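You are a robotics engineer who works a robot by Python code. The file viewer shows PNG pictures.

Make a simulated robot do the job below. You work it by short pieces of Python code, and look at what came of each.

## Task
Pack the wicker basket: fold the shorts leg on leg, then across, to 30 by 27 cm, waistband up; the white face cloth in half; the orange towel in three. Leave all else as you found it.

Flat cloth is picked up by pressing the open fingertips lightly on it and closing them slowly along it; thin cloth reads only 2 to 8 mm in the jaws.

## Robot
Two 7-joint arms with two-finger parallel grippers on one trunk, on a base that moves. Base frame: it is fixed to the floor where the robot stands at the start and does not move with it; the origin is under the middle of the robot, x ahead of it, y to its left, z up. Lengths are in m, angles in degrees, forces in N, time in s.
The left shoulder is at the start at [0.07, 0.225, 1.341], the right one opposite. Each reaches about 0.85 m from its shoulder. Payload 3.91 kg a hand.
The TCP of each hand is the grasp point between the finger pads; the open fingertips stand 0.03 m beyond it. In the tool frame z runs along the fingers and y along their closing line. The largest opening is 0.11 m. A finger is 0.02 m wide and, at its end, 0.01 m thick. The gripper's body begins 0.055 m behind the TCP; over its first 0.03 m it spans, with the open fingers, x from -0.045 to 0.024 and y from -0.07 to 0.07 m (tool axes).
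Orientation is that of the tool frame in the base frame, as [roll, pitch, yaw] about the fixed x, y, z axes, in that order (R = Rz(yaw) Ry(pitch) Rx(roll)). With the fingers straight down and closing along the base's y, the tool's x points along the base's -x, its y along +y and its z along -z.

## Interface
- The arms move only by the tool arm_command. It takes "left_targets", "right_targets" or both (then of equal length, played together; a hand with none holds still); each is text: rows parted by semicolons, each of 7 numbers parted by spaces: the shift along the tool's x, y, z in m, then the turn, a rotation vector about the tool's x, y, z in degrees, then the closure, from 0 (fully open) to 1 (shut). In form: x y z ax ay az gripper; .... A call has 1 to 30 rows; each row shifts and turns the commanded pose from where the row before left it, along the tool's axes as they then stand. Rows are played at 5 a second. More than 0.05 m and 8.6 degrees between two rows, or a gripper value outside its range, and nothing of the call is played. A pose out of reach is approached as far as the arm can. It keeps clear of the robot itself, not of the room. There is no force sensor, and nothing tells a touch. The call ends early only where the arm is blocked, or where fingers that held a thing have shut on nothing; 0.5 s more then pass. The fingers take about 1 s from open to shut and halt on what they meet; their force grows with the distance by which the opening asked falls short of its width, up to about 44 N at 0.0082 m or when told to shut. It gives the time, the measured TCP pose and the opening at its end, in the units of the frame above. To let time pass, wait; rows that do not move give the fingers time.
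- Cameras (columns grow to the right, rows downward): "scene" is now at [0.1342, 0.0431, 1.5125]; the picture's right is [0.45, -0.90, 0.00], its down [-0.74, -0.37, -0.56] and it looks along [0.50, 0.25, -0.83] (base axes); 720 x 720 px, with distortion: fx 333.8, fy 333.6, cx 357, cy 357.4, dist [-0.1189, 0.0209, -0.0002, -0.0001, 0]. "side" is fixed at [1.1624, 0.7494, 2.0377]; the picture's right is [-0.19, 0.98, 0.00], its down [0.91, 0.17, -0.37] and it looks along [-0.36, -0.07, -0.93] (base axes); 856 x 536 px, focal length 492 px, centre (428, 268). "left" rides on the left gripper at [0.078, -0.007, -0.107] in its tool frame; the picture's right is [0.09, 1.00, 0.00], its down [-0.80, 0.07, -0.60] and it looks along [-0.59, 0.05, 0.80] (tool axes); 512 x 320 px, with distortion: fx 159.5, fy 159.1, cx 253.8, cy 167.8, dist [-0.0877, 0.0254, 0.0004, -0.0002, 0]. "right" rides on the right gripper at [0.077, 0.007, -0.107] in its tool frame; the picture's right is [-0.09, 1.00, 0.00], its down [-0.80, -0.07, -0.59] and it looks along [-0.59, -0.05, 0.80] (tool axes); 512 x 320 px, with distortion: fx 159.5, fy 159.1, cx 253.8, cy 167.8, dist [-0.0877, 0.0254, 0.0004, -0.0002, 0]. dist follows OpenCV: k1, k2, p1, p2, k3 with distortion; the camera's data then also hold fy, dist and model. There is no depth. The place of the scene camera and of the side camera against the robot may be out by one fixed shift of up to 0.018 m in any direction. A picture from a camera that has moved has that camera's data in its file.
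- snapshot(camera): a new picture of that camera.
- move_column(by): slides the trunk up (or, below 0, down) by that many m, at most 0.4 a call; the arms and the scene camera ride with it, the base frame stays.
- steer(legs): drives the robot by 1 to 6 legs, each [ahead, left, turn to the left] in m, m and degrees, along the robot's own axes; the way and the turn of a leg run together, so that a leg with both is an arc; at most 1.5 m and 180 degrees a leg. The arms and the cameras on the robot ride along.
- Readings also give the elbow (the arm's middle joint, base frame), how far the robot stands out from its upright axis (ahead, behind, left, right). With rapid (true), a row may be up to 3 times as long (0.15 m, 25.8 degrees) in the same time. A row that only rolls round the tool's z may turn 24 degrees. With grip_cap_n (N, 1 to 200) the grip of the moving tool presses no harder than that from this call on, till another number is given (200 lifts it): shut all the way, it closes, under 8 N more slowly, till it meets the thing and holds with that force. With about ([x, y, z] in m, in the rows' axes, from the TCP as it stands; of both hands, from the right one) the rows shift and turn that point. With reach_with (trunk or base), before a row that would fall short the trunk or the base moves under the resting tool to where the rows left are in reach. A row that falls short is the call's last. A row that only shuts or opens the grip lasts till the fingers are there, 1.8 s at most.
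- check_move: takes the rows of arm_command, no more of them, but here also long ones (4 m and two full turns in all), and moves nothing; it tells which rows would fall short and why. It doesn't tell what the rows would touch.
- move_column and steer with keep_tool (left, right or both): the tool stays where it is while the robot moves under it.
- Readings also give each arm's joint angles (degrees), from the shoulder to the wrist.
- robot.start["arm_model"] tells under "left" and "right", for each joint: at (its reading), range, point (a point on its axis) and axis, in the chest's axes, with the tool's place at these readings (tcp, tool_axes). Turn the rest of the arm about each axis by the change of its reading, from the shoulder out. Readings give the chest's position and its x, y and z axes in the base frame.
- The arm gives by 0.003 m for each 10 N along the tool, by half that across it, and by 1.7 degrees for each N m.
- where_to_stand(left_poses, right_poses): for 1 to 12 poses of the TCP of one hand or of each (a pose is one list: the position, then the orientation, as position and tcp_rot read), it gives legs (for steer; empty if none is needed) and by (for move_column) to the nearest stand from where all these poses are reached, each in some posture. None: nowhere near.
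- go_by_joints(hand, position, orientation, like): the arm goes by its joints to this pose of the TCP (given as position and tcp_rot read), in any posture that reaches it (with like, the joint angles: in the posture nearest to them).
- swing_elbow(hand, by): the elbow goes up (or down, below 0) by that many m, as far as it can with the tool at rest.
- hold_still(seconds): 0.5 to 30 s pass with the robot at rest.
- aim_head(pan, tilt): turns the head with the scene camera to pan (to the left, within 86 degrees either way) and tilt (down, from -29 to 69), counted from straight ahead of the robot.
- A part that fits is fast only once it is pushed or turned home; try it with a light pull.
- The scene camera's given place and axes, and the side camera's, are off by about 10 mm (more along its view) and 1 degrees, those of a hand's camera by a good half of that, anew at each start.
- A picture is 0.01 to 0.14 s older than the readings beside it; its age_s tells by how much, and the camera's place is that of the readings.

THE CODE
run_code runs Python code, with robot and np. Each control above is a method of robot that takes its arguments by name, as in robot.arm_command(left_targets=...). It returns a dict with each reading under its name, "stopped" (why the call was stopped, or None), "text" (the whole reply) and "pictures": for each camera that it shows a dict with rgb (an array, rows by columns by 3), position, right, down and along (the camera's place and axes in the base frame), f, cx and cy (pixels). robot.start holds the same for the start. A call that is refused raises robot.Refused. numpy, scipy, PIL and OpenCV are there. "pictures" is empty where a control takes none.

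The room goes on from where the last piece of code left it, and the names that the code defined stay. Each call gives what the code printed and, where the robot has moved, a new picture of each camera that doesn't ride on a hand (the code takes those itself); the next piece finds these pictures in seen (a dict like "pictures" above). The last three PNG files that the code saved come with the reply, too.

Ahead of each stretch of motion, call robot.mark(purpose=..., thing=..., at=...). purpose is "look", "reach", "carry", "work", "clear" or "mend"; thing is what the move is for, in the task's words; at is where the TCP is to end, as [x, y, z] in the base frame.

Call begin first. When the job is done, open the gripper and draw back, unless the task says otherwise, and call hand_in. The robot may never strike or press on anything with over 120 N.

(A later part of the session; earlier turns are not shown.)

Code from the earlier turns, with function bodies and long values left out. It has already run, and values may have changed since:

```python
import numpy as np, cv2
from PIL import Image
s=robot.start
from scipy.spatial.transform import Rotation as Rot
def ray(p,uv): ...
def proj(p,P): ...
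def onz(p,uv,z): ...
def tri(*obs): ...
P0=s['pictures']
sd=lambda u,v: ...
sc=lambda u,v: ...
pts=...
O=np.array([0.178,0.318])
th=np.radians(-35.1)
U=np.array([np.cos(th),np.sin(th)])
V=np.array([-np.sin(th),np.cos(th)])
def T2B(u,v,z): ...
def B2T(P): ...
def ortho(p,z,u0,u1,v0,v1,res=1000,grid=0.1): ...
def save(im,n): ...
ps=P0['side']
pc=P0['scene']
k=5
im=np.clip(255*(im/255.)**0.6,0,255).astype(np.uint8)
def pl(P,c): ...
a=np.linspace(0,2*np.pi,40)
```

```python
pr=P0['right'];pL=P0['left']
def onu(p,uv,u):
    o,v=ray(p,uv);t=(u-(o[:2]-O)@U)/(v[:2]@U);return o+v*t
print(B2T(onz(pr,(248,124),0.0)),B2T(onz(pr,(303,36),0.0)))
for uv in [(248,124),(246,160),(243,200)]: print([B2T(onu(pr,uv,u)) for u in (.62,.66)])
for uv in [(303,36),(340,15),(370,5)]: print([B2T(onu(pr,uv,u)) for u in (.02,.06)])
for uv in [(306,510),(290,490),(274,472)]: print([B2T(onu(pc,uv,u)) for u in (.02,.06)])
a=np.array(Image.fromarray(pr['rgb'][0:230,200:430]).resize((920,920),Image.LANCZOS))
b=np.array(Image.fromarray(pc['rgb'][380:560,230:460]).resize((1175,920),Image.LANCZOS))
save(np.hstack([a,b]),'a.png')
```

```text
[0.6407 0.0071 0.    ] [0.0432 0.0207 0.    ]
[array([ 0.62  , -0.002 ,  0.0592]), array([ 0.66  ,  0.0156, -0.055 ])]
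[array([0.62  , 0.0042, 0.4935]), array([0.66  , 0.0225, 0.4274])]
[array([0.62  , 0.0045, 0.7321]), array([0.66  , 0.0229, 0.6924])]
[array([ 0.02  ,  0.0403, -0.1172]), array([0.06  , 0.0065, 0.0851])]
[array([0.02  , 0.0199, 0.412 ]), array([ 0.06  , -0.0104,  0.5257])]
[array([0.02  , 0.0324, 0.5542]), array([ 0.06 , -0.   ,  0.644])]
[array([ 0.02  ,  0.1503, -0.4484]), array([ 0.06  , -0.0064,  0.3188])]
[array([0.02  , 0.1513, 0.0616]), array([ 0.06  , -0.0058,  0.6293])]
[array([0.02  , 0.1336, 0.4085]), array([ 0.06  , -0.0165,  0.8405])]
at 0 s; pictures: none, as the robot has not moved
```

View /workdir/runs/start0/a.png

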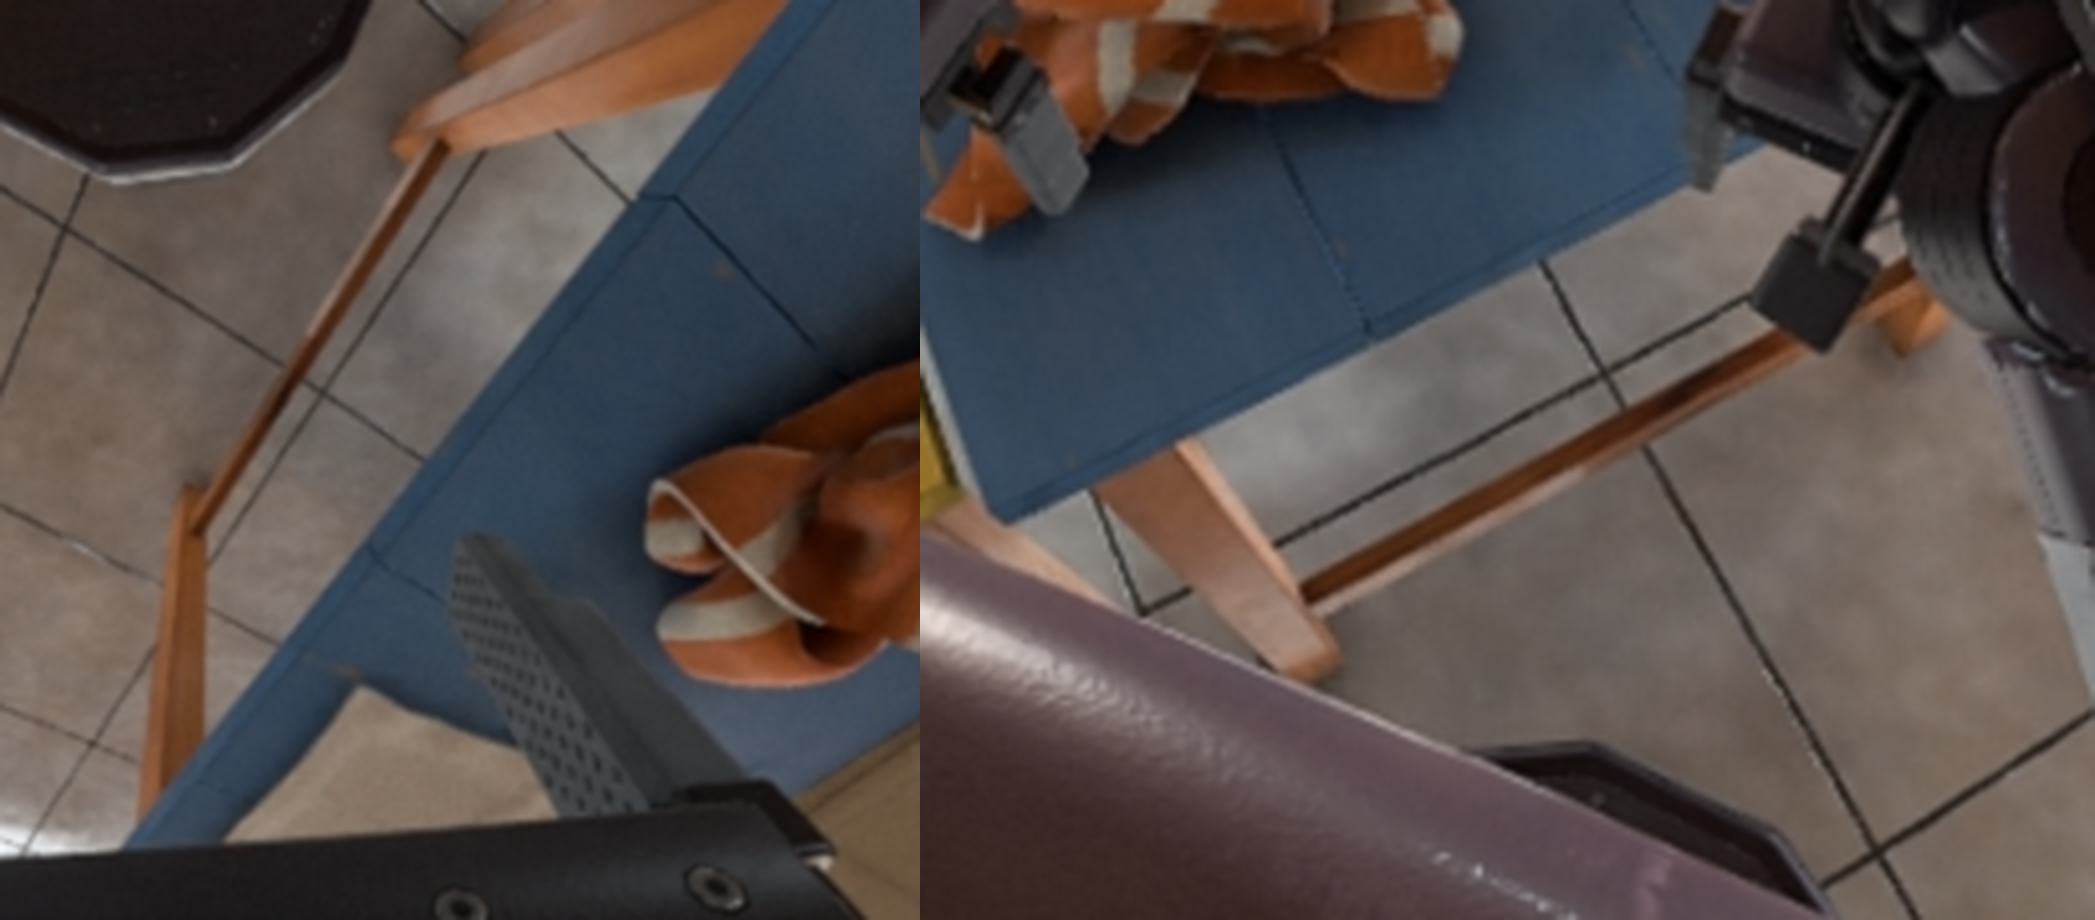

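```python
from scipy.optimize import least_squares
AM=s['arm_model']
def fk(h,q,pts=False):
    m=AM[h];R=np.eye(3);t=np.zeros(3);J=[]
    for i in range(7):
        a=np.array(m['axis'][i]);a=a/np.linalg.norm(a);p=np.array(m['point'][i])
        J.append(R@p+t)
        Ri=Rot.from_rotvec(a*np.radians(q[i]-m['at'][i])).as_matrix()
        t=t+R@(p-Ri@p);R=R@Ri
    P=R@np.array(m['tcp'])+t;Rt=R@np.array(m['tool_axes']).T
    return (P,Rt,np.array(J)) if pts else (P,Rt)
def ik(h,P,R,q0):
    rg=np.array(AM[h]['range']);lo=rg[:,0]+3;hi=rg[:,1]-3
    q0=np.clip(q0,lo+.1,hi-.1)
    def f(q):
        p,r=fk(h,q)
        return np.r_[(p-P)*100,Rot.from_matrix(R.T@r).as_rotvec()*20,(q-q0)*1e-3]
    r=least_squares(f,q0,bounds=(lo,hi),max_nfev=60)
    return r.x,np.linalg.norm(r.fun[:3])/100,np.degrees(np.linalg.norm(r.fun[3:6])/20)
TH=lambda: np.degrees(th)
def RT(): return Rot.from_euler('z',th).as_matrix()   # table -> base
def tool(cam,tilt=0,tdir=180):
    """fingers down, camera side (tool x) pointing to table azimuth cam; fingertips tilted by tilt toward azimuth tdir. in table frame"""
    c=np.radians(cam);x=np.array([np.cos(c),np.sin(c),0]);z=np.array([0,0,-1.]);y=np.cross(z,x)
    R=np.c_[x,y,z];d=np.radians(tdir);dv=np.array([np.cos(d),np.sin(d),0])
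    return Rot.from_rotvec(np.cross(z,dv)*np.radians(tilt)).as_matrix()@R
def reach(h,stand,P,R,q0=None):
    u,v,hd,zc=stand;Rz=Rot.from_euler('z',hd,degrees=True).as_matrix()
    Pc=Rz.T@(np.array(P)-[u,v,zc]);Rc=Rz.T@R
    best=None
    for q in ([q0] if q0 is not None else [np.array(AM[h]['at']),np.array([30,20,0,70,0,-60,0.])]):
        r=ik(h,Pc,Rc,q)
        if best is None or r[1]+r[2]*.002<best[1]+best[2]*.002-1e-4: best=r
    return best
for h in('left','right'): print(h,np.array([fk(h,[0]*7,True)[2]]),fk(h,[0]*7))
for zc in (1.34,1.27,1.2):
  for d in (.55,.6,.65,.68,.72):
    r=reach('right',(0,0,180,zc),[-d,.22,.865],tool(-90));r2=reach('right',(0,0,180,zc),[-d,.22,.865],tool(0))
    print(zc,d,np.round(r[0]),round(r[1],4),round(r[2],1),np.round(r2[0]),round(r2[1],4))
```

```text
left [[[ 0.0667  0.1523  0.0007]
  [ 0.0667  0.2223  0.0008]
  [ 0.067   0.2225 -0.0892]
  [ 0.0875  0.2229 -0.2992]
  [ 0.0682  0.2235 -0.5842]
  [ 0.0683  0.2238 -0.6592]
  [ 0.0684  0.2239 -0.7142]]] (array([ 0.0688,  0.2242, -0.8492]), array([[-1.    , -0.0002,  0.0025],
       [-0.0002,  1.    ,  0.0022],
       [-0.0025,  0.0022, -1.    ]]))
right [[[ 0.0667 -0.1577  0.    ]
  [ 0.0667 -0.2277 -0.0001]
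  [ 0.0669 -0.2275 -0.0901]
  [ 0.0875 -0.2271 -0.3001]
  [ 0.0682 -0.2265 -0.5852]
  [ 0.0684 -0.2263 -0.6602]
  [ 0.0685 -0.2262 -0.7152]]] (array([ 0.0688, -0.2259, -0.8502]), array([[-1.    , -0.0001,  0.0024],
       [-0.0001,  1.    ,  0.0021],
       [-0.0024,  0.0021, -1.    ]]))
1.34 0.55 [ 22.  -1.  -5.  69.  27. -91.  68.] 0.0 0.0 [ 20.   0.   1.  71. -10. -91.  10.] 0.0
1.34 0.6 [ 33.  -3.  -2.  53.  21. -86.  72.] 0.0 0.0 [ 32.   1.  -0.  54. -11. -87.  11.] 0.0
1.34 0.65 [ 49.  -2.   1.  28.  11. -76.  80.] 0.0 0.0 [ 48.   1.  -2.  28.  -9. -77.   9.] 0.0
1.34 0.68 [ 61.  -1.  -0.   7.   0. -66.  91.] 0.0087 2.1 [ 61.  -1.  -0.   7.  -0. -66.   1.] 0.0087
1.34 0.72 [ 62.  -1.  -0.   7.  -0. -62.  91.] 0.0306 7.1 [ 62.  -1.  -0.   7.  -0. -62.   1.] 0.0306
1.27 0.55 [  23.    3.  -10.   79.   30. -103.   69.] 0.0 0.0 [  21.   -1.    1.   81.   -6. -102.    5.] 0.0
1.27 0.6 [ 33.  -0.  -7.  64.  27. -98.  69.] 0.0 0.0 [ 32.  -0.   1.  66.  -8. -98.   7.] 0.0
1.27 0.65 [ 45.  -2.  -2.  45.  20. -90.  74.] 0.0 0.0 [ 44.   0.   0.  47.  -9. -91.   9.] 0.0
1.27 0.68 [ 56.  -2.   0.  27.  11. -83.  80.] 0.0 0.0 [ 55.   1.  -1.  28.  -8. -83.   8.] 0.0
1.27 0.72 [ 67.  -1.  -0.   7.  -0. -71.  91.] 0.0149 3.7 [ 67.  -1.  -0.   7.  -0. -71.   1.] 0.0149
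1.2 0.55 [  24.   -0.   -1.   88.    0. -112.   91.] 0.0012 0.5 [  24.   -0.   -1.   88.   -0. -112.    1.] 0.0012
1.2 0.6 [  36.    3.  -11.   72.   29. -109.   70.] 0.0 0.0 [  34.   -1.    1.   74.   -5. -108.    4.] 0.0
1.2 0.65 [  46.   -0.   -7.   54.   24. -102.   71.] 0.0 0.0 [  45.   -1.    1.   56.   -7. -102.    6.] 0.0
1.2 0.68 [ 55.  -2.  -3.  40.  19. -95.  75.] 0.0 0.0 [ 54.  -0.   1.  42.  -8. -96.   7.] 0.0
1.2 0.72 [ 73.  -1.  -0.   7.   0. -80.  91.] 0.0043 1.1 [ 73.  -1.  -0.   7.  -0. -79.   1.] 0.0043
at 0 s; pictures: none, as the robot has not moved
```

```python
S=dict(s)
def upd(r):
    global S
    S={**S,**{k:v for k,v in r.items() if k!='pictures'}}
    if r.get('stopped'): print('STOPPED:',r['stopped'])
    return r
def stand():
    x,y,h=S['robot x, y, heading'];t=B2T([x,y,0]);return np.array([t[0],t[1],h-TH()])
def legs(way,start=None):
    cur=stand() if start is None else np.array(start,float);L=[]
    for w in way:
        w=np.array(w,float);dth=(w[2]-cur[2]+180)%360-180;a=np.radians(cur[2]+dth/2)
        D=w[:2]-cur[:2];k=np.sinc(np.radians(dth)/2/np.pi)
        L.append([float((D[0]*np.cos(a)+D[1]*np.sin(a))/k),float((-D[0]*np.sin(a)+D[1]*np.cos(a))/k),float(dth)]);cur=w
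    return L
L=legs([(0.68,-0.42,85)]);print(stand(),L)
robot.mark(purpose='reach',thing='shorts',at=T2B(.06,.79,.87).tolist())
r=upd(robot.steer(legs=L));print(r['text']);print(stand())
```

```text
[ 0.0381 -0.3592 35.3   ] [[0.27534367423248995, -0.6058183094115009, 49.69999999999999]]
t: 3.5
left_position: [0.3899, 0.0198, 0.9825]
left_tcp_rot: [-180.0, -0.1, -130.4]
left_grip_width: 0.11
left_joint angles: [-9.0, 107.8, -25.1, 134.9, -52.7, -9.6, 128.9]
left_elbow: [0.161, -0.004, 1.421]
right_position: [0.7055, -0.108, 0.9841]
right_tcp_rot: [-179.9, -0.2, -130.4]
right_grip_width: 0.11
right_joint angles: [6.5, -3.8, -41.5, 106.8, 3.7, -114.3, 38.3]
right_elbow: [0.71, -0.447, 1.046]
trunk travel left (down, up): [-0.836, 0.104]
robot x, y, heading: [0.4891, -0.4129, 49.7]
stands out: [0.43, 0.26, 0.59, 0.29]
chest position: [0.4891, -0.4094, 1.3407]
chest axes: [[0.6473, 0.7623, -0.0032], [-0.7623, 0.6473, -0.0001], [0.002, 0.0025, 1.0]]
head pan, tilt: [26.4, 55.8]
cut short: leg 1
[ 0.6748 -0.4191 84.8   ]
at 4 s; pictures: scene, side
```

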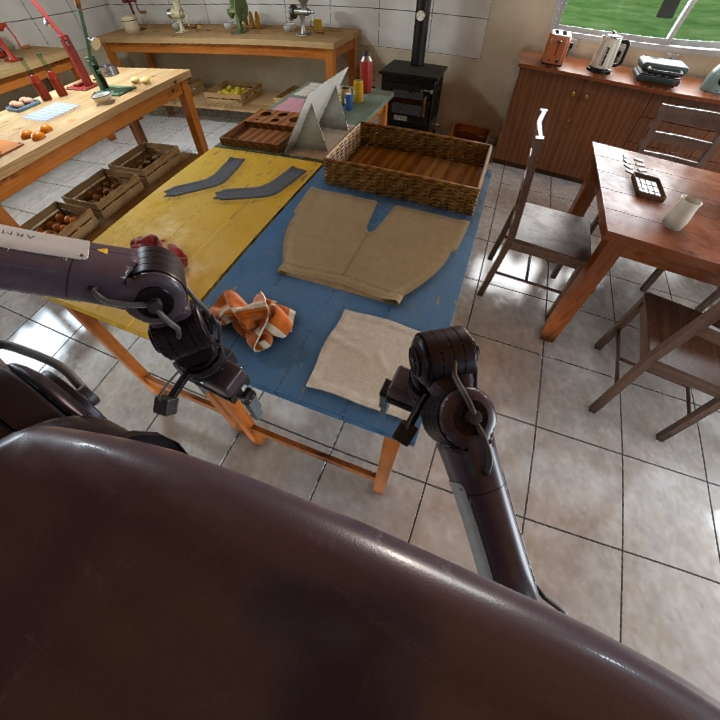

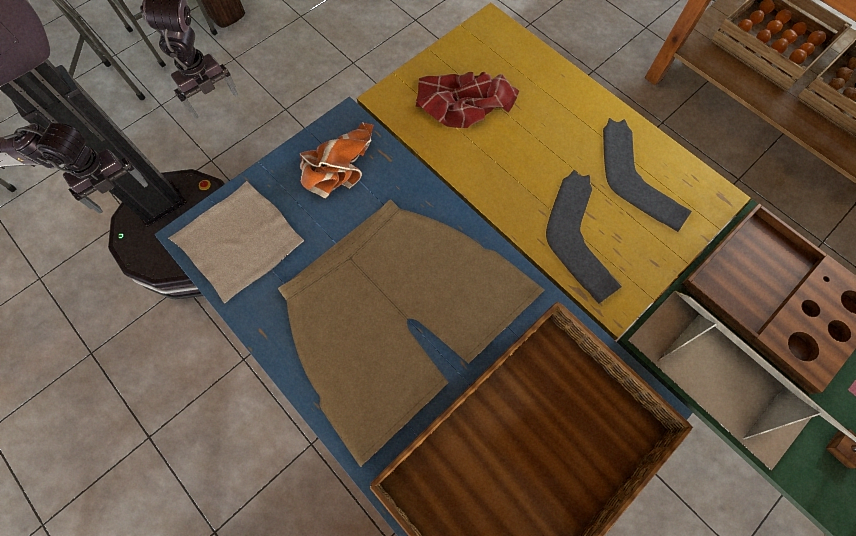

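```python
def snap(c): return robot.snapshot(camera=c)['pictures'][c]
P1={c:snap(c) for c in('scene','side','left','right')};S1=dict(S)
k=5;p=P1['side']
im=np.array(Image.fromarray(p['rgb'][0:300,0:260]).resize((260*k,300*k),Image.LANCZOS))
im=np.clip(255*(im/255.)**0.6,0,255).astype(np.uint8)
x,y,h=S['robot x, y, heading'];Rz=Rot.from_euler('z',h,degrees=True).as_matrix()
def pl(P,c):
    P=np.array(P)@Rz.T+[x,y,0]
    q=((proj(p,P)+.5)*k).astype(np.int32);cv2.polylines(im,[q],False,c,1)
a=np.linspace(0,2*np.pi,40)
for z in (0.25,): pl(np.c_[.26*np.cos(a),.26*np.sin(a),z+0*a],(0,255,0))
pl([[0,0,.25],[0,0,1.3]],(255,0,0))
for z in (.25,.85,1.1): pl([[0,.08,z],[0,-.08,z],[-.15,-.08,z],[-.15,.08,z],[0,.08,z]],(255,255,0))
save(im,'a.png')
save(np.array(Image.fromarray(np.vstack([P1['left']['rgb'],P1['right']['rgb']])).resize((1024,1280),Image.LANCZOS)),'b.png')
save(np.hstack([ortho(P0['scene'],.835,-.1,.8,-.1,1.35),ortho(P1['scene'],.835,-.1,.8,-.1,1.35)]),'o.png')
```

```text
at 4 s; pictures: a.png, b.png, o.png
```

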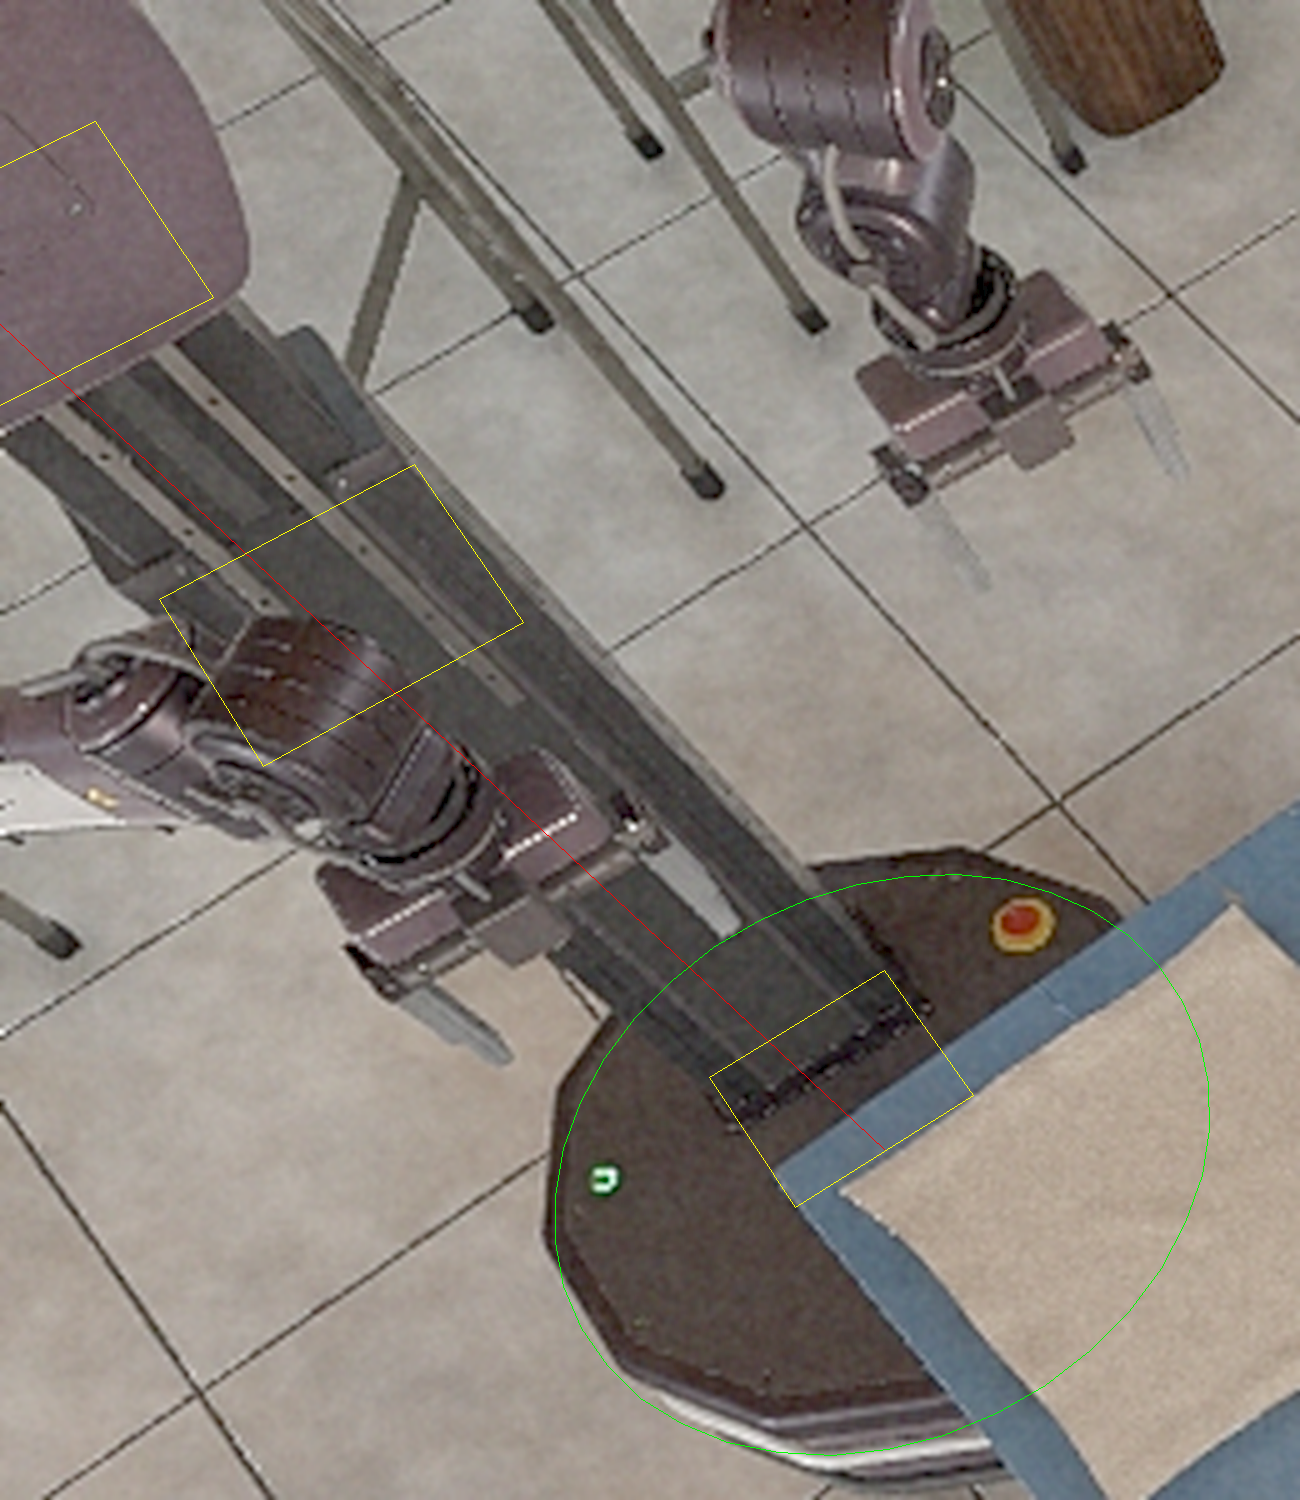

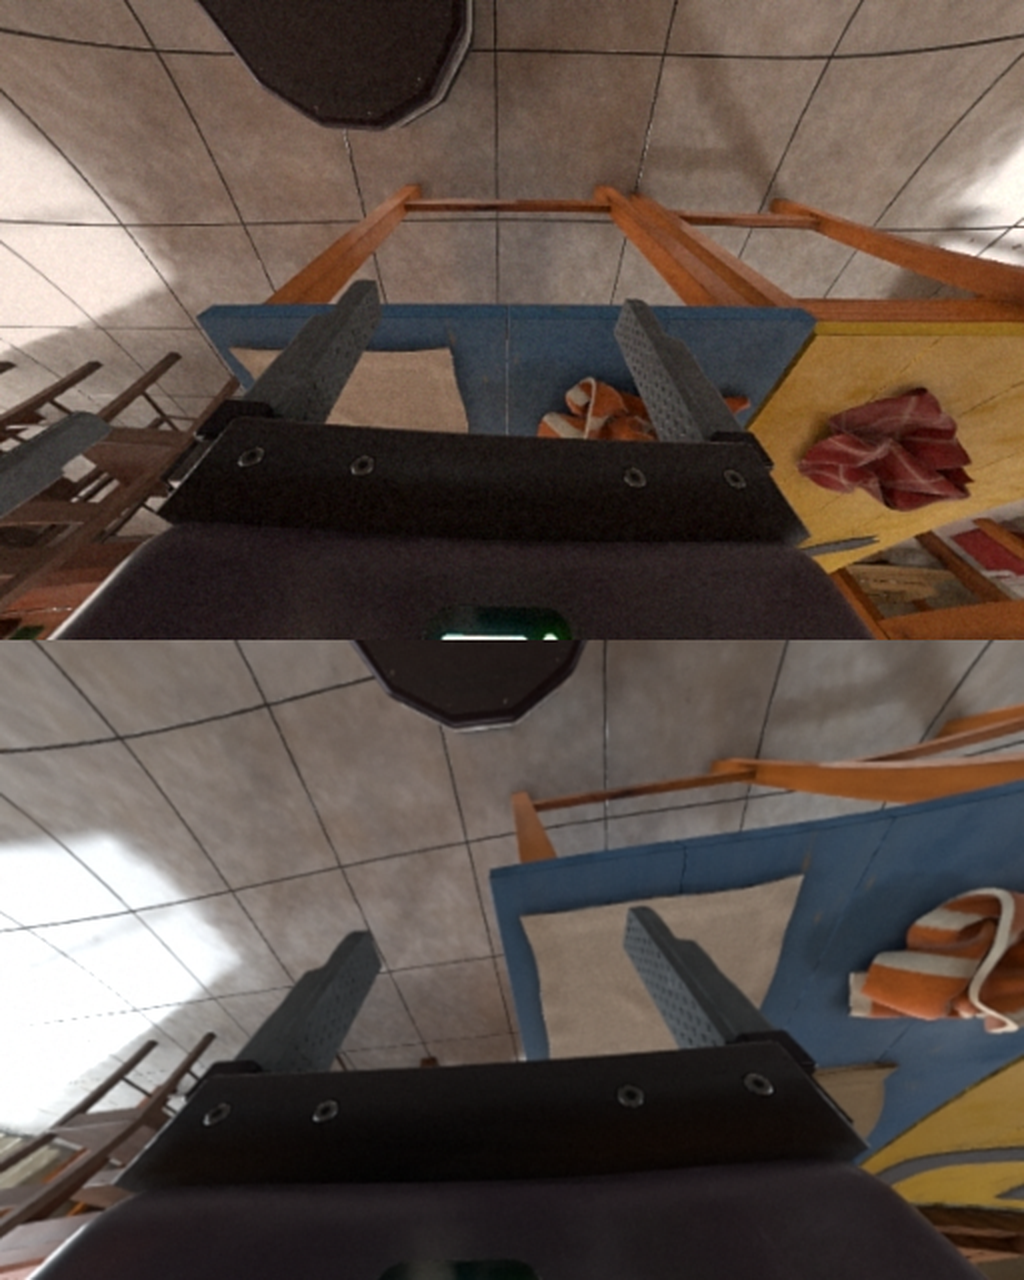

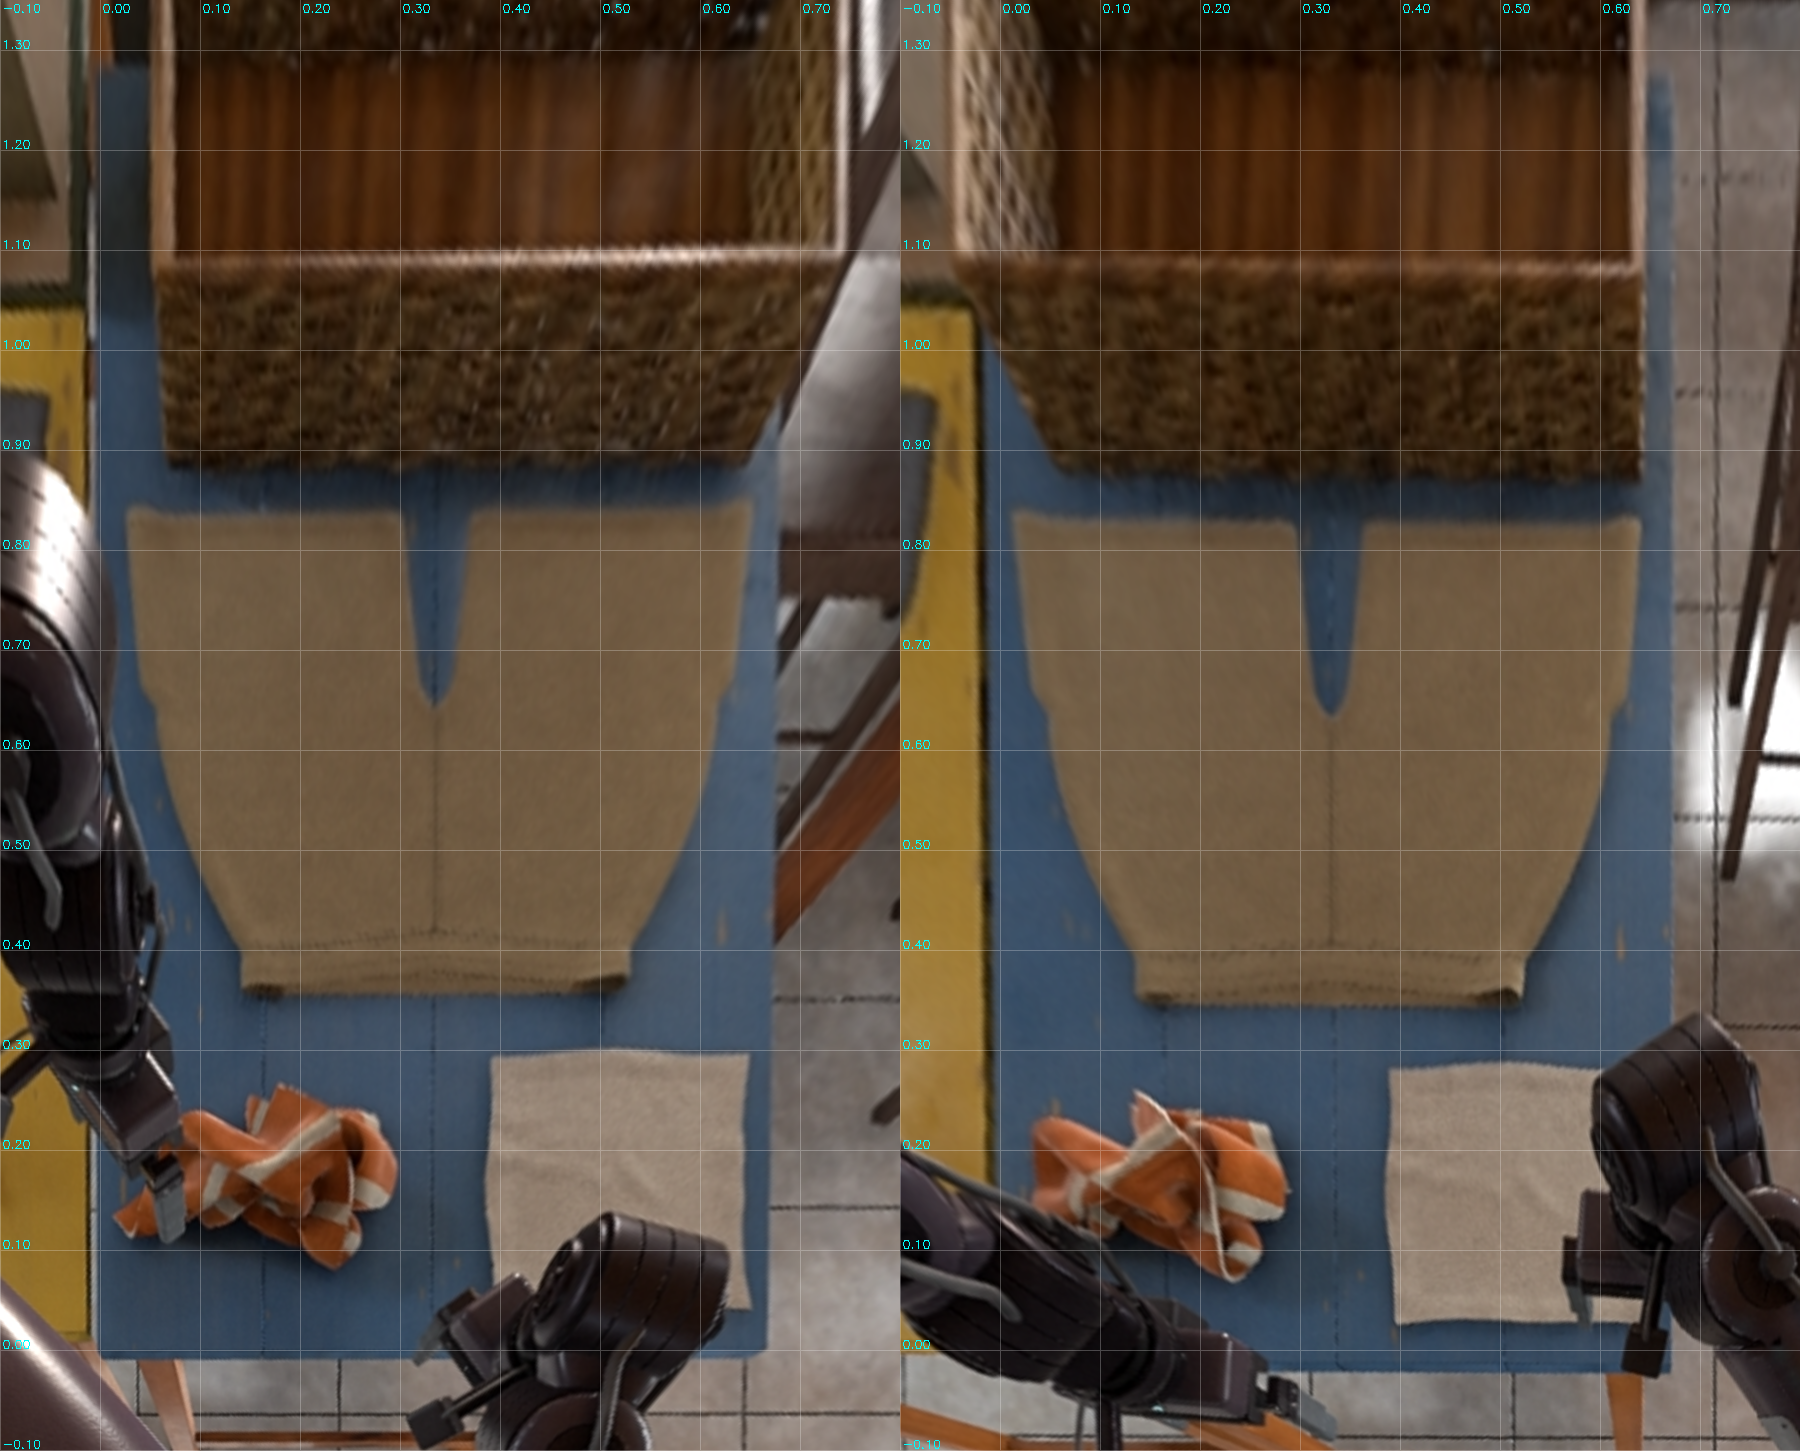

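```python
L=legs([(1.06,-0.02,138),(0.99,0.42,175),(0.75,0.585,180)]);print(L)
robot.mark(purpose='reach',thing='shorts',at=T2B(.06,.79,.87).tolist())
r=upd(robot.steer(legs=L));print(r['text']);print(stand())
robot.mark(purpose='look',thing='shorts',at=S['right_position'])
r=upd(robot.aim_head(pan=0,tilt=62))
P2={c:snap(c) for c in('scene','side','left','right')};S2=dict(S)
save(np.array(Image.fromarray(np.vstack([P2['left']['rgb'],P2['right']['rgb']])).resize((1024,1280),Image.LANCZOS)),'b.png')
```

```text
[[0.23954727693903563, -0.5228483520049534, 53.19999999999999], [0.24385902892662678, -0.3822005380760467, 37.0], [0.24704715511945813, -0.15442329895708376, 5.0]]
t: 11.4
left_position: [0.6986, 0.2258, 0.9822]
left_tcp_rot: [-179.9, -0.1, -35.1]
left_grip_width: 0.11
left_joint angles: [-9.1, 107.6, -24.7, 134.9, -53.1, -9.7, 129.1]
left_elbow: [0.743, -0.0, 1.42]
right_position: [0.7967, 0.552, 0.9843]
right_tcp_rot: [-179.9, -0.2, -35.1]
right_grip_width: 0.11
right_joint angles: [6.5, -3.7, -41.3, 106.9, 3.7, -114.3, 38.2]
right_elbow: [1.134, 0.588, 1.046]
trunk travel left (down, up): [-0.836, 0.104]
robot x, y, heading: [1.121, 0.3632, 145.1]
stands out: [0.43, 0.26, 0.59, 0.28]
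chest position: [1.1164, 0.3624, 1.3407]
chest axes: [[-0.8183, 0.5748, -0.0027], [-0.5748, -0.8183, -0.0018], [-0.0033, 0.0, 1.0]]
head pan, tilt: [26.4, 55.8]
[  0.7455   0.5792 180.2   ]
at 13 s; pictures: scene, side, b.png
```

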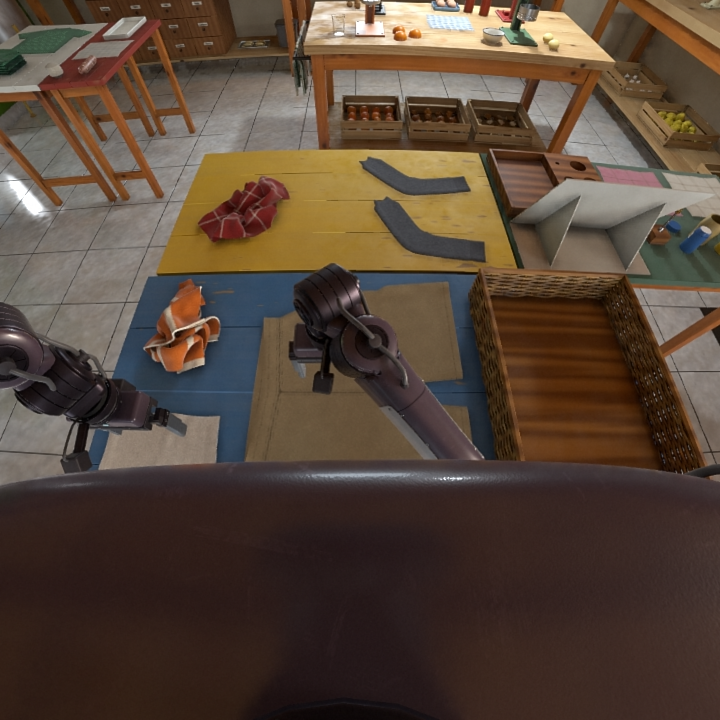

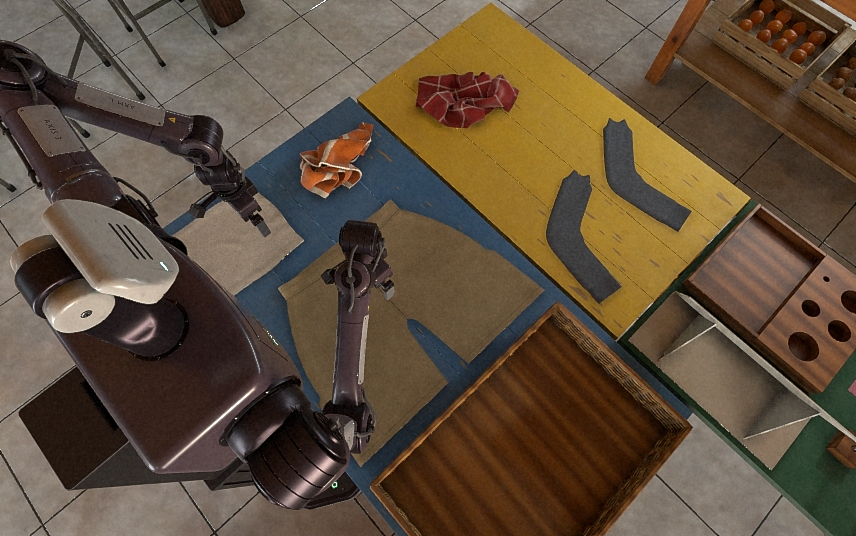

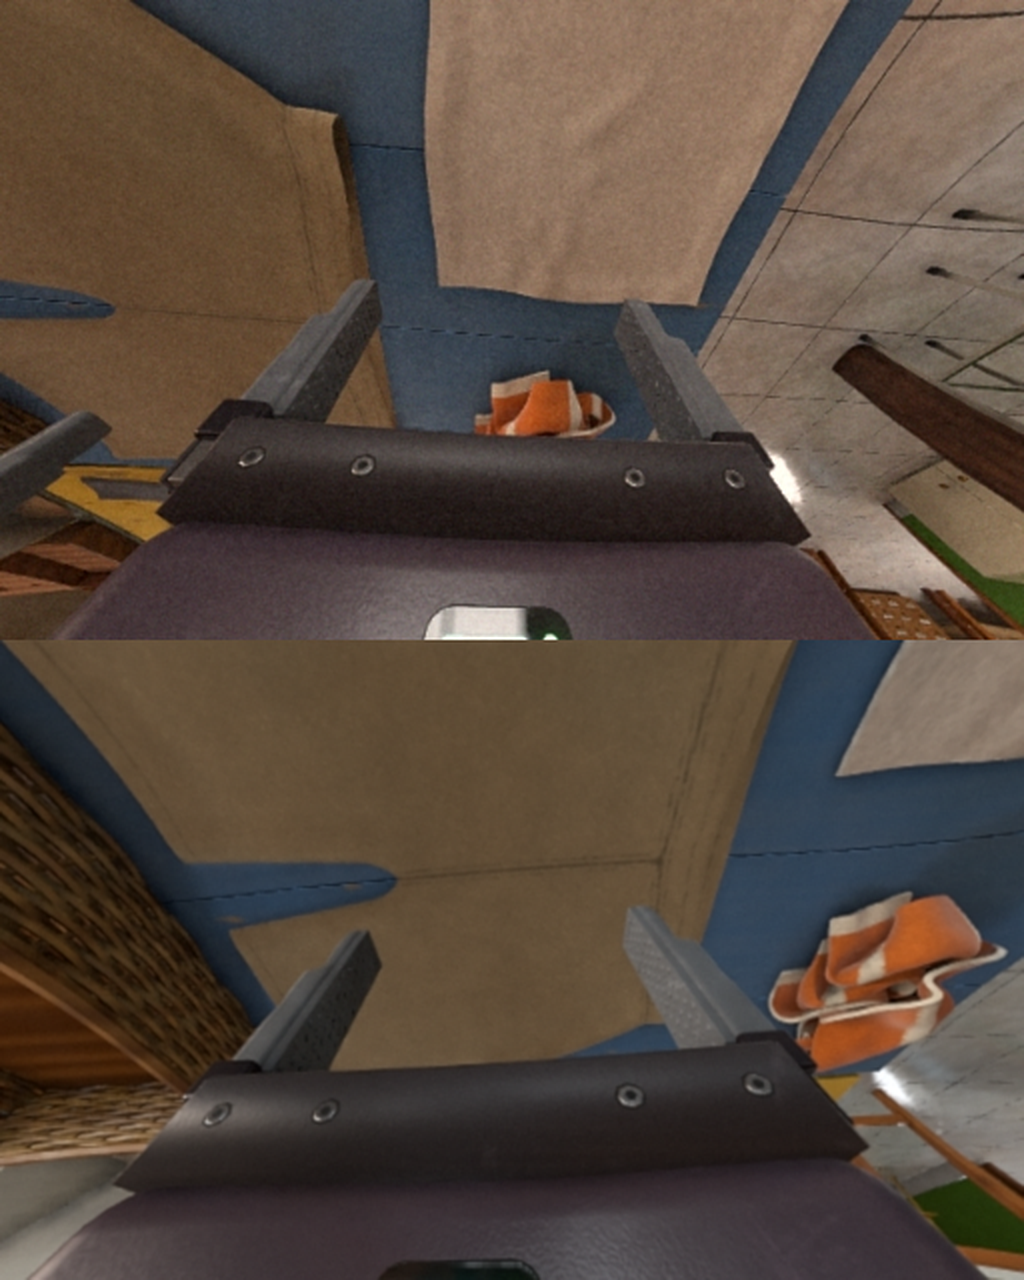

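```python
VIEWS={}
for i,P in enumerate((P0,P1,P2)):
    for c in P: VIEWS[c+str(i)]=(c,P[c])
h2=lambda u,v:((u+.5)/2-.5,(v%640+.5)/2-.5)
OBS={
'side0':{k:v[0][1] for k,v in pts.items()},
'scene0':{k:v[1][1] for k,v in pts.items()},
'left0':{'tblNL':h2(458,82)},
'right0':{'fcNL':h2(579,983)},
'scene1':{'fcNL':(306,386),'fcFL':(344,309),'hRo':(469,221),'hLo':(311,188),'hLi':(378,201),'hRi':(394,205),'crotch':(369,231),'bNL':(323,160),'bNR':(480,184),'bFL':(361,122),'bFR':(492,145)},
'left1':{'fcNL':h2(451,348),'fcNR':h2(229,347),'tblNR':h2(198,318),'tblNL':h2(815,322)},
'right1':{'fcNL':h2(803,875),'fcNR':h2(520,916),'tblNR':h2(490,878)},
'scene2':{'fcFL':(220,416),'hLo':(448,282),'hLi':(462,379),'hRi':(468,406),'bNL':(479,268),'bFL':(627,274),'tblNL':(149,277)},
'left2':{'fcFL':h2(439,286),'fcNL':h2(699,305),'crotch':h2(115,311),'seamW':h2(321,323)},
'right2':{'fcFL':h2(835,776),'crotch':h2(397,879),'hRi':h2(186,862),'hLi':h2(230,931),'seamW':h2(660,860)},
}
OBS['side0']['fcNL']=sd(494,362)[1];OBS['side0']['seamW']=sd(704,517)[1];OBS['scene0']['bFR']=sc(529,142)[1];OBS['scene0']['seamW']=sc(572,632)[1]
for o in OBS.values():
    o.pop('wR',None);o.pop('wL',None)
def sheet(items,n=10,R=10,k=8):
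    T=[]
    for vn,pn,uv in items:
        im=VIEWS[vn][1]['rgb'];M=np.array([[k,0,R*k-uv[0]*k],[0,k,R*k-uv[1]*k]],float)
        t=cv2.warpAffine(im,M,(2*R*k,2*R*k),flags=cv2.INTER_CUBIC);t=np.clip(255*(t/255.)**.7,0,255).astype(np.uint8)
        cv2.circle(t,(R*k,R*k),2,(255,0,0),-1);cv2.putText(t,vn+' '+pn,(2,12),0,.45,(255,255,0),1);T.append(t)
    while len(T)%n:T.append(T[0]*0)
    return np.vstack([np.hstack(T[i:i+n]) for i in range(0,len(T),n)])
save(sheet([(v,p,uv) for v,o in OBS.items() for p,uv in o.items()]),'a.png')
```

```text
at 13 s; pictures: a.png
```

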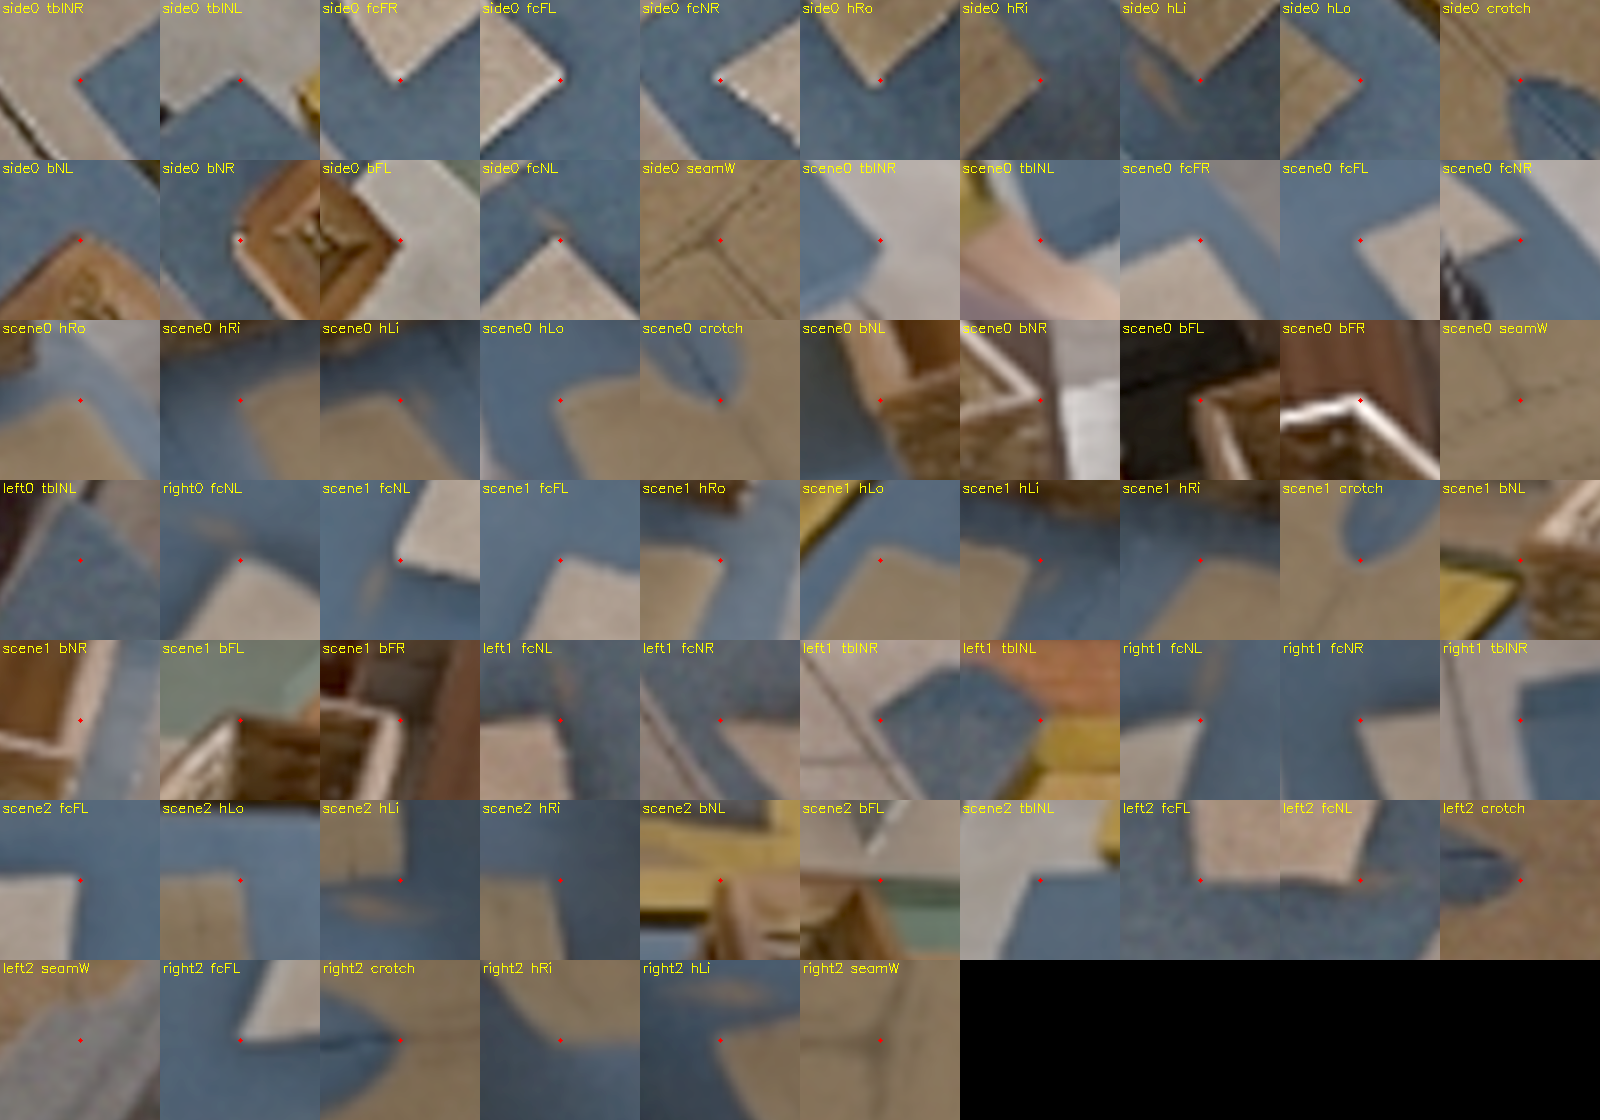

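```python
def adj(v,p,dx,dy): u=OBS[v][p];OBS[v][p]=(u[0]+dx/8,u[1]+dy/8)
for a in [('side0','tblNL',0,-5),('side0','hRo',-4,6),('side0','seamW',-10,4),('side0','bNL',0,-4),('side0','crotch',-5,0),('side0','fcFR',0,3),('side0','fcFL',3,-3),('side0','bFL',3,3),('side0','bNR',-4,0),
('scene0','tblNR',5,3),('scene0','hLo',-7,0),('scene0','hRo',0,-3),('scene0','hLi',0,-4),('scene0','seamW',-3,-5),('scene0','fcNR',3,-2),('scene0','bFL',-5,0),('scene0','crotch',0,3),
('scene1','hLo',-8,-14),('scene1','hRo',6,-8),('scene1','hLi',-3,-3),('scene1','crotch',0,4),('scene1','bNL',4,-6),('scene1','bNR',-3,30),('scene1','bFL',-4,-4),('scene1','bFR',4,-5),('scene1','fcNL',-4,2),('scene1','fcFL',0,-3),
('left1','fcNL',-4,-3),('right1','fcNL',0,-4),('right1','fcNR',-4,-3),('scene2','fcFL',-3,-5),('scene2','hLo',0,-6),('scene2','hLi',6,-6),('scene2','hRi',-8,-3),('scene2','tblNL',-8,-7),('scene2','bNL',-2,-6),('scene2','bFL',-14,0),
('left2','fcNL',-8,4),('left2','crotch',0,-3),('right2','seamW',0,4),('right2','hRi',-8,3),('right2','hLi',-3,0)]: adj(*a)
OBS['left2'].pop('seamW');OBS['left0'].pop('tblNL')
CAMS=['side','scene','left','right']
CAL={c:np.zeros(6) for c in CAMS}
def fix(c,p,cal=None):
    x=CAL[c] if cal is None else cal
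    R=np.c_[p['right'],p['down'],p['along']];u,_,vt=np.linalg.svd(R);R=u@vt
    R2=R@Rot.from_rotvec(x[3:]).as_matrix()
    q=dict(p);q['position']=np.array(p['position'])+R@x[:3];q['right'],q['down'],q['along']=R2.T
    return q
FLAT={'tblNR':0,'tblNL':0,'fcFR':.003,'fcFL':.003,'fcNR':.003,'fcNL':.003,'hRi':.004,'hLi':.004,'crotch':.004,'seamW':.005}
def BA():
    names=sorted({p for o in OBS.values() for p in o if sum(p in oo for oo in OBS.values())>1})
    X0=[tri(*[(VIEWS[v][1],o[n]) for v,o in OBS.items() if n in o])[0] for n in names]
    def f(x):
        cal=x[:24].reshape(4,6);zt=x[24];X=dict(zip(names,x[25:].reshape(-1,3)));r=[]
        for v,o in OBS.items():
            c,p=VIEWS[v];q=fix(c,p,cal[CAMS.index(c)]);ns=[n for n in o if n in X]
            if ns: r+=list(((proj(q,[X[n] for n in ns])-np.array([o[n] for n in ns]))/.6).ravel())
        for i,c in enumerate(CAMS):
            k=1 if i<2 else .5
            r+=list(cal[i,:3]/(.009*k))+list(cal[i,3:]/np.radians(.7*k))
        for n,dz in FLAT.items():
            if n in X: r.append((X[n][2]-zt-dz)/.0015)
        return np.array(r)
    r=least_squares(f,np.r_[np.zeros(24),.835,np.ravel(X0)],loss='soft_l1',x_scale=.01)
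    C=np.linalg.inv(r.jac.T@r.jac)
    for i,c in enumerate(CAMS): CAL[c]=r.x[6*i:6*i+6];print(c,CAL[c][:3],np.degrees(CAL[c][3:]))
    print('zt',r.x[24],np.sqrt(C[24,24]),'rms',np.sqrt(np.mean(r.fun**2)),np.abs(r.fun).max())
    return dict(zip(names,r.x[25:].reshape(-1,3))),r.x[24]
X,ZT=BA()
for n,v in X.items(): print(n,v,B2T(v))
```

```text
side [ 0.0127  0.002  -0.0176] [-0.3508 -0.0438 -0.4258]
scene [ 0.0117  0.008  -0.0161] [-0.8005  0.3619  0.5452]
left [-0.0009 -0.0032 -0.0004] [0.0446 0.1526 0.0324]
right [0.0019 0.0042 0.0089] [-0.13    0.0407 -0.104 ]
zt 0.8034458153290837 0.004439750329933536 rms 0.7275135028645034 1.9817599541814046
bFL [0.9862 1.3259 0.9133] [0.0817 1.2893 0.9133]
bFR [1.4754 0.9801 0.9141] [0.6807 1.2877 0.9141]
bNL [0.7542 1.002  0.9131] [0.0781 0.891  0.9131]
bNR [1.2408 0.6551 0.9158] [0.6757 0.8869 0.9158]
crotch [0.8384 0.6456 0.8071] [0.3519 0.6478 0.8071]
fcFL [0.6759 0.3167 0.8076] [0.4081 0.2852 0.8076]
fcFR [0.8916 0.1619 0.806 ] [0.6736 0.2826 0.806 ]
fcNL [0.5255 0.0979 0.8076] [0.4109 0.0197 0.8076]
fcNR [ 0.7429 -0.0559  0.8062] [0.6771 0.0189 0.8062]
hLi [0.9231 0.8208 0.8073] [0.3205 0.8398 0.8073]
hLo [0.6915 0.9873 0.8135] [0.0353 0.8429 0.8135]
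hRi [0.9796 0.7799 0.8081] [0.3902 0.8389 0.8081]
hRo [1.2103 0.615  0.8158] [0.6738 0.8366 0.8158]
seamW [0.7028 0.4557 0.8084] [0.3502 0.4144 0.8084]
tblNL [0.1639 0.3132 0.8027] [-0.0088 -0.012   0.8027]
tblNR [ 0.7364 -0.0991  0.803 ] [ 0.6967 -0.0202  0.803 ]
at 13 s; pictures: none, as the robot has not moved
```

```python
def pose(h,St=None):
    St=St or S
    return np.array(St[h+'_position']),Rot.from_euler('xyz',St[h+'_tcp_rot'],degrees=True).as_matrix()
T=[]
for h in('left','right'):
    p=P1[h];Pp,R=pose(h,S1);k=5
    im=np.array(Image.fromarray(p['rgb'][110:230,130:390]).resize((260*k,120*k),Image.LANCZOS));im=np.clip(255*(im/255.)**.6,0,255).astype(np.uint8)
    for cam,c in((p,(255,0,0)),(fix(h,p),(0,255,0))):
        for sg in(1,-1):
            W=np.array([[.01,.055*sg,0],[.01,.055*sg,.03],[-.01,.055*sg,.03],[-.01,.055*sg,0],[.01,.055*sg,0],[.01,.055*sg,.03],[.01,.065*sg,.03]])@R.T+Pp
            cv2.polylines(im,[((proj(cam,W)-[130,110]+.5)*k).astype(np.int32)],False,c,1)
    T.append(im)
save(np.vstack(T),'a.png')
save(np.hstack([ortho(fix('side',P0['side']),.808,-.1,.8,-.1,1.35),ortho(fix('scene',P2['scene']),.808,-.1,.8,-.1,1.35)]),'o.png')
```

```text
at 13 s; pictures: a.png, o.png
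```

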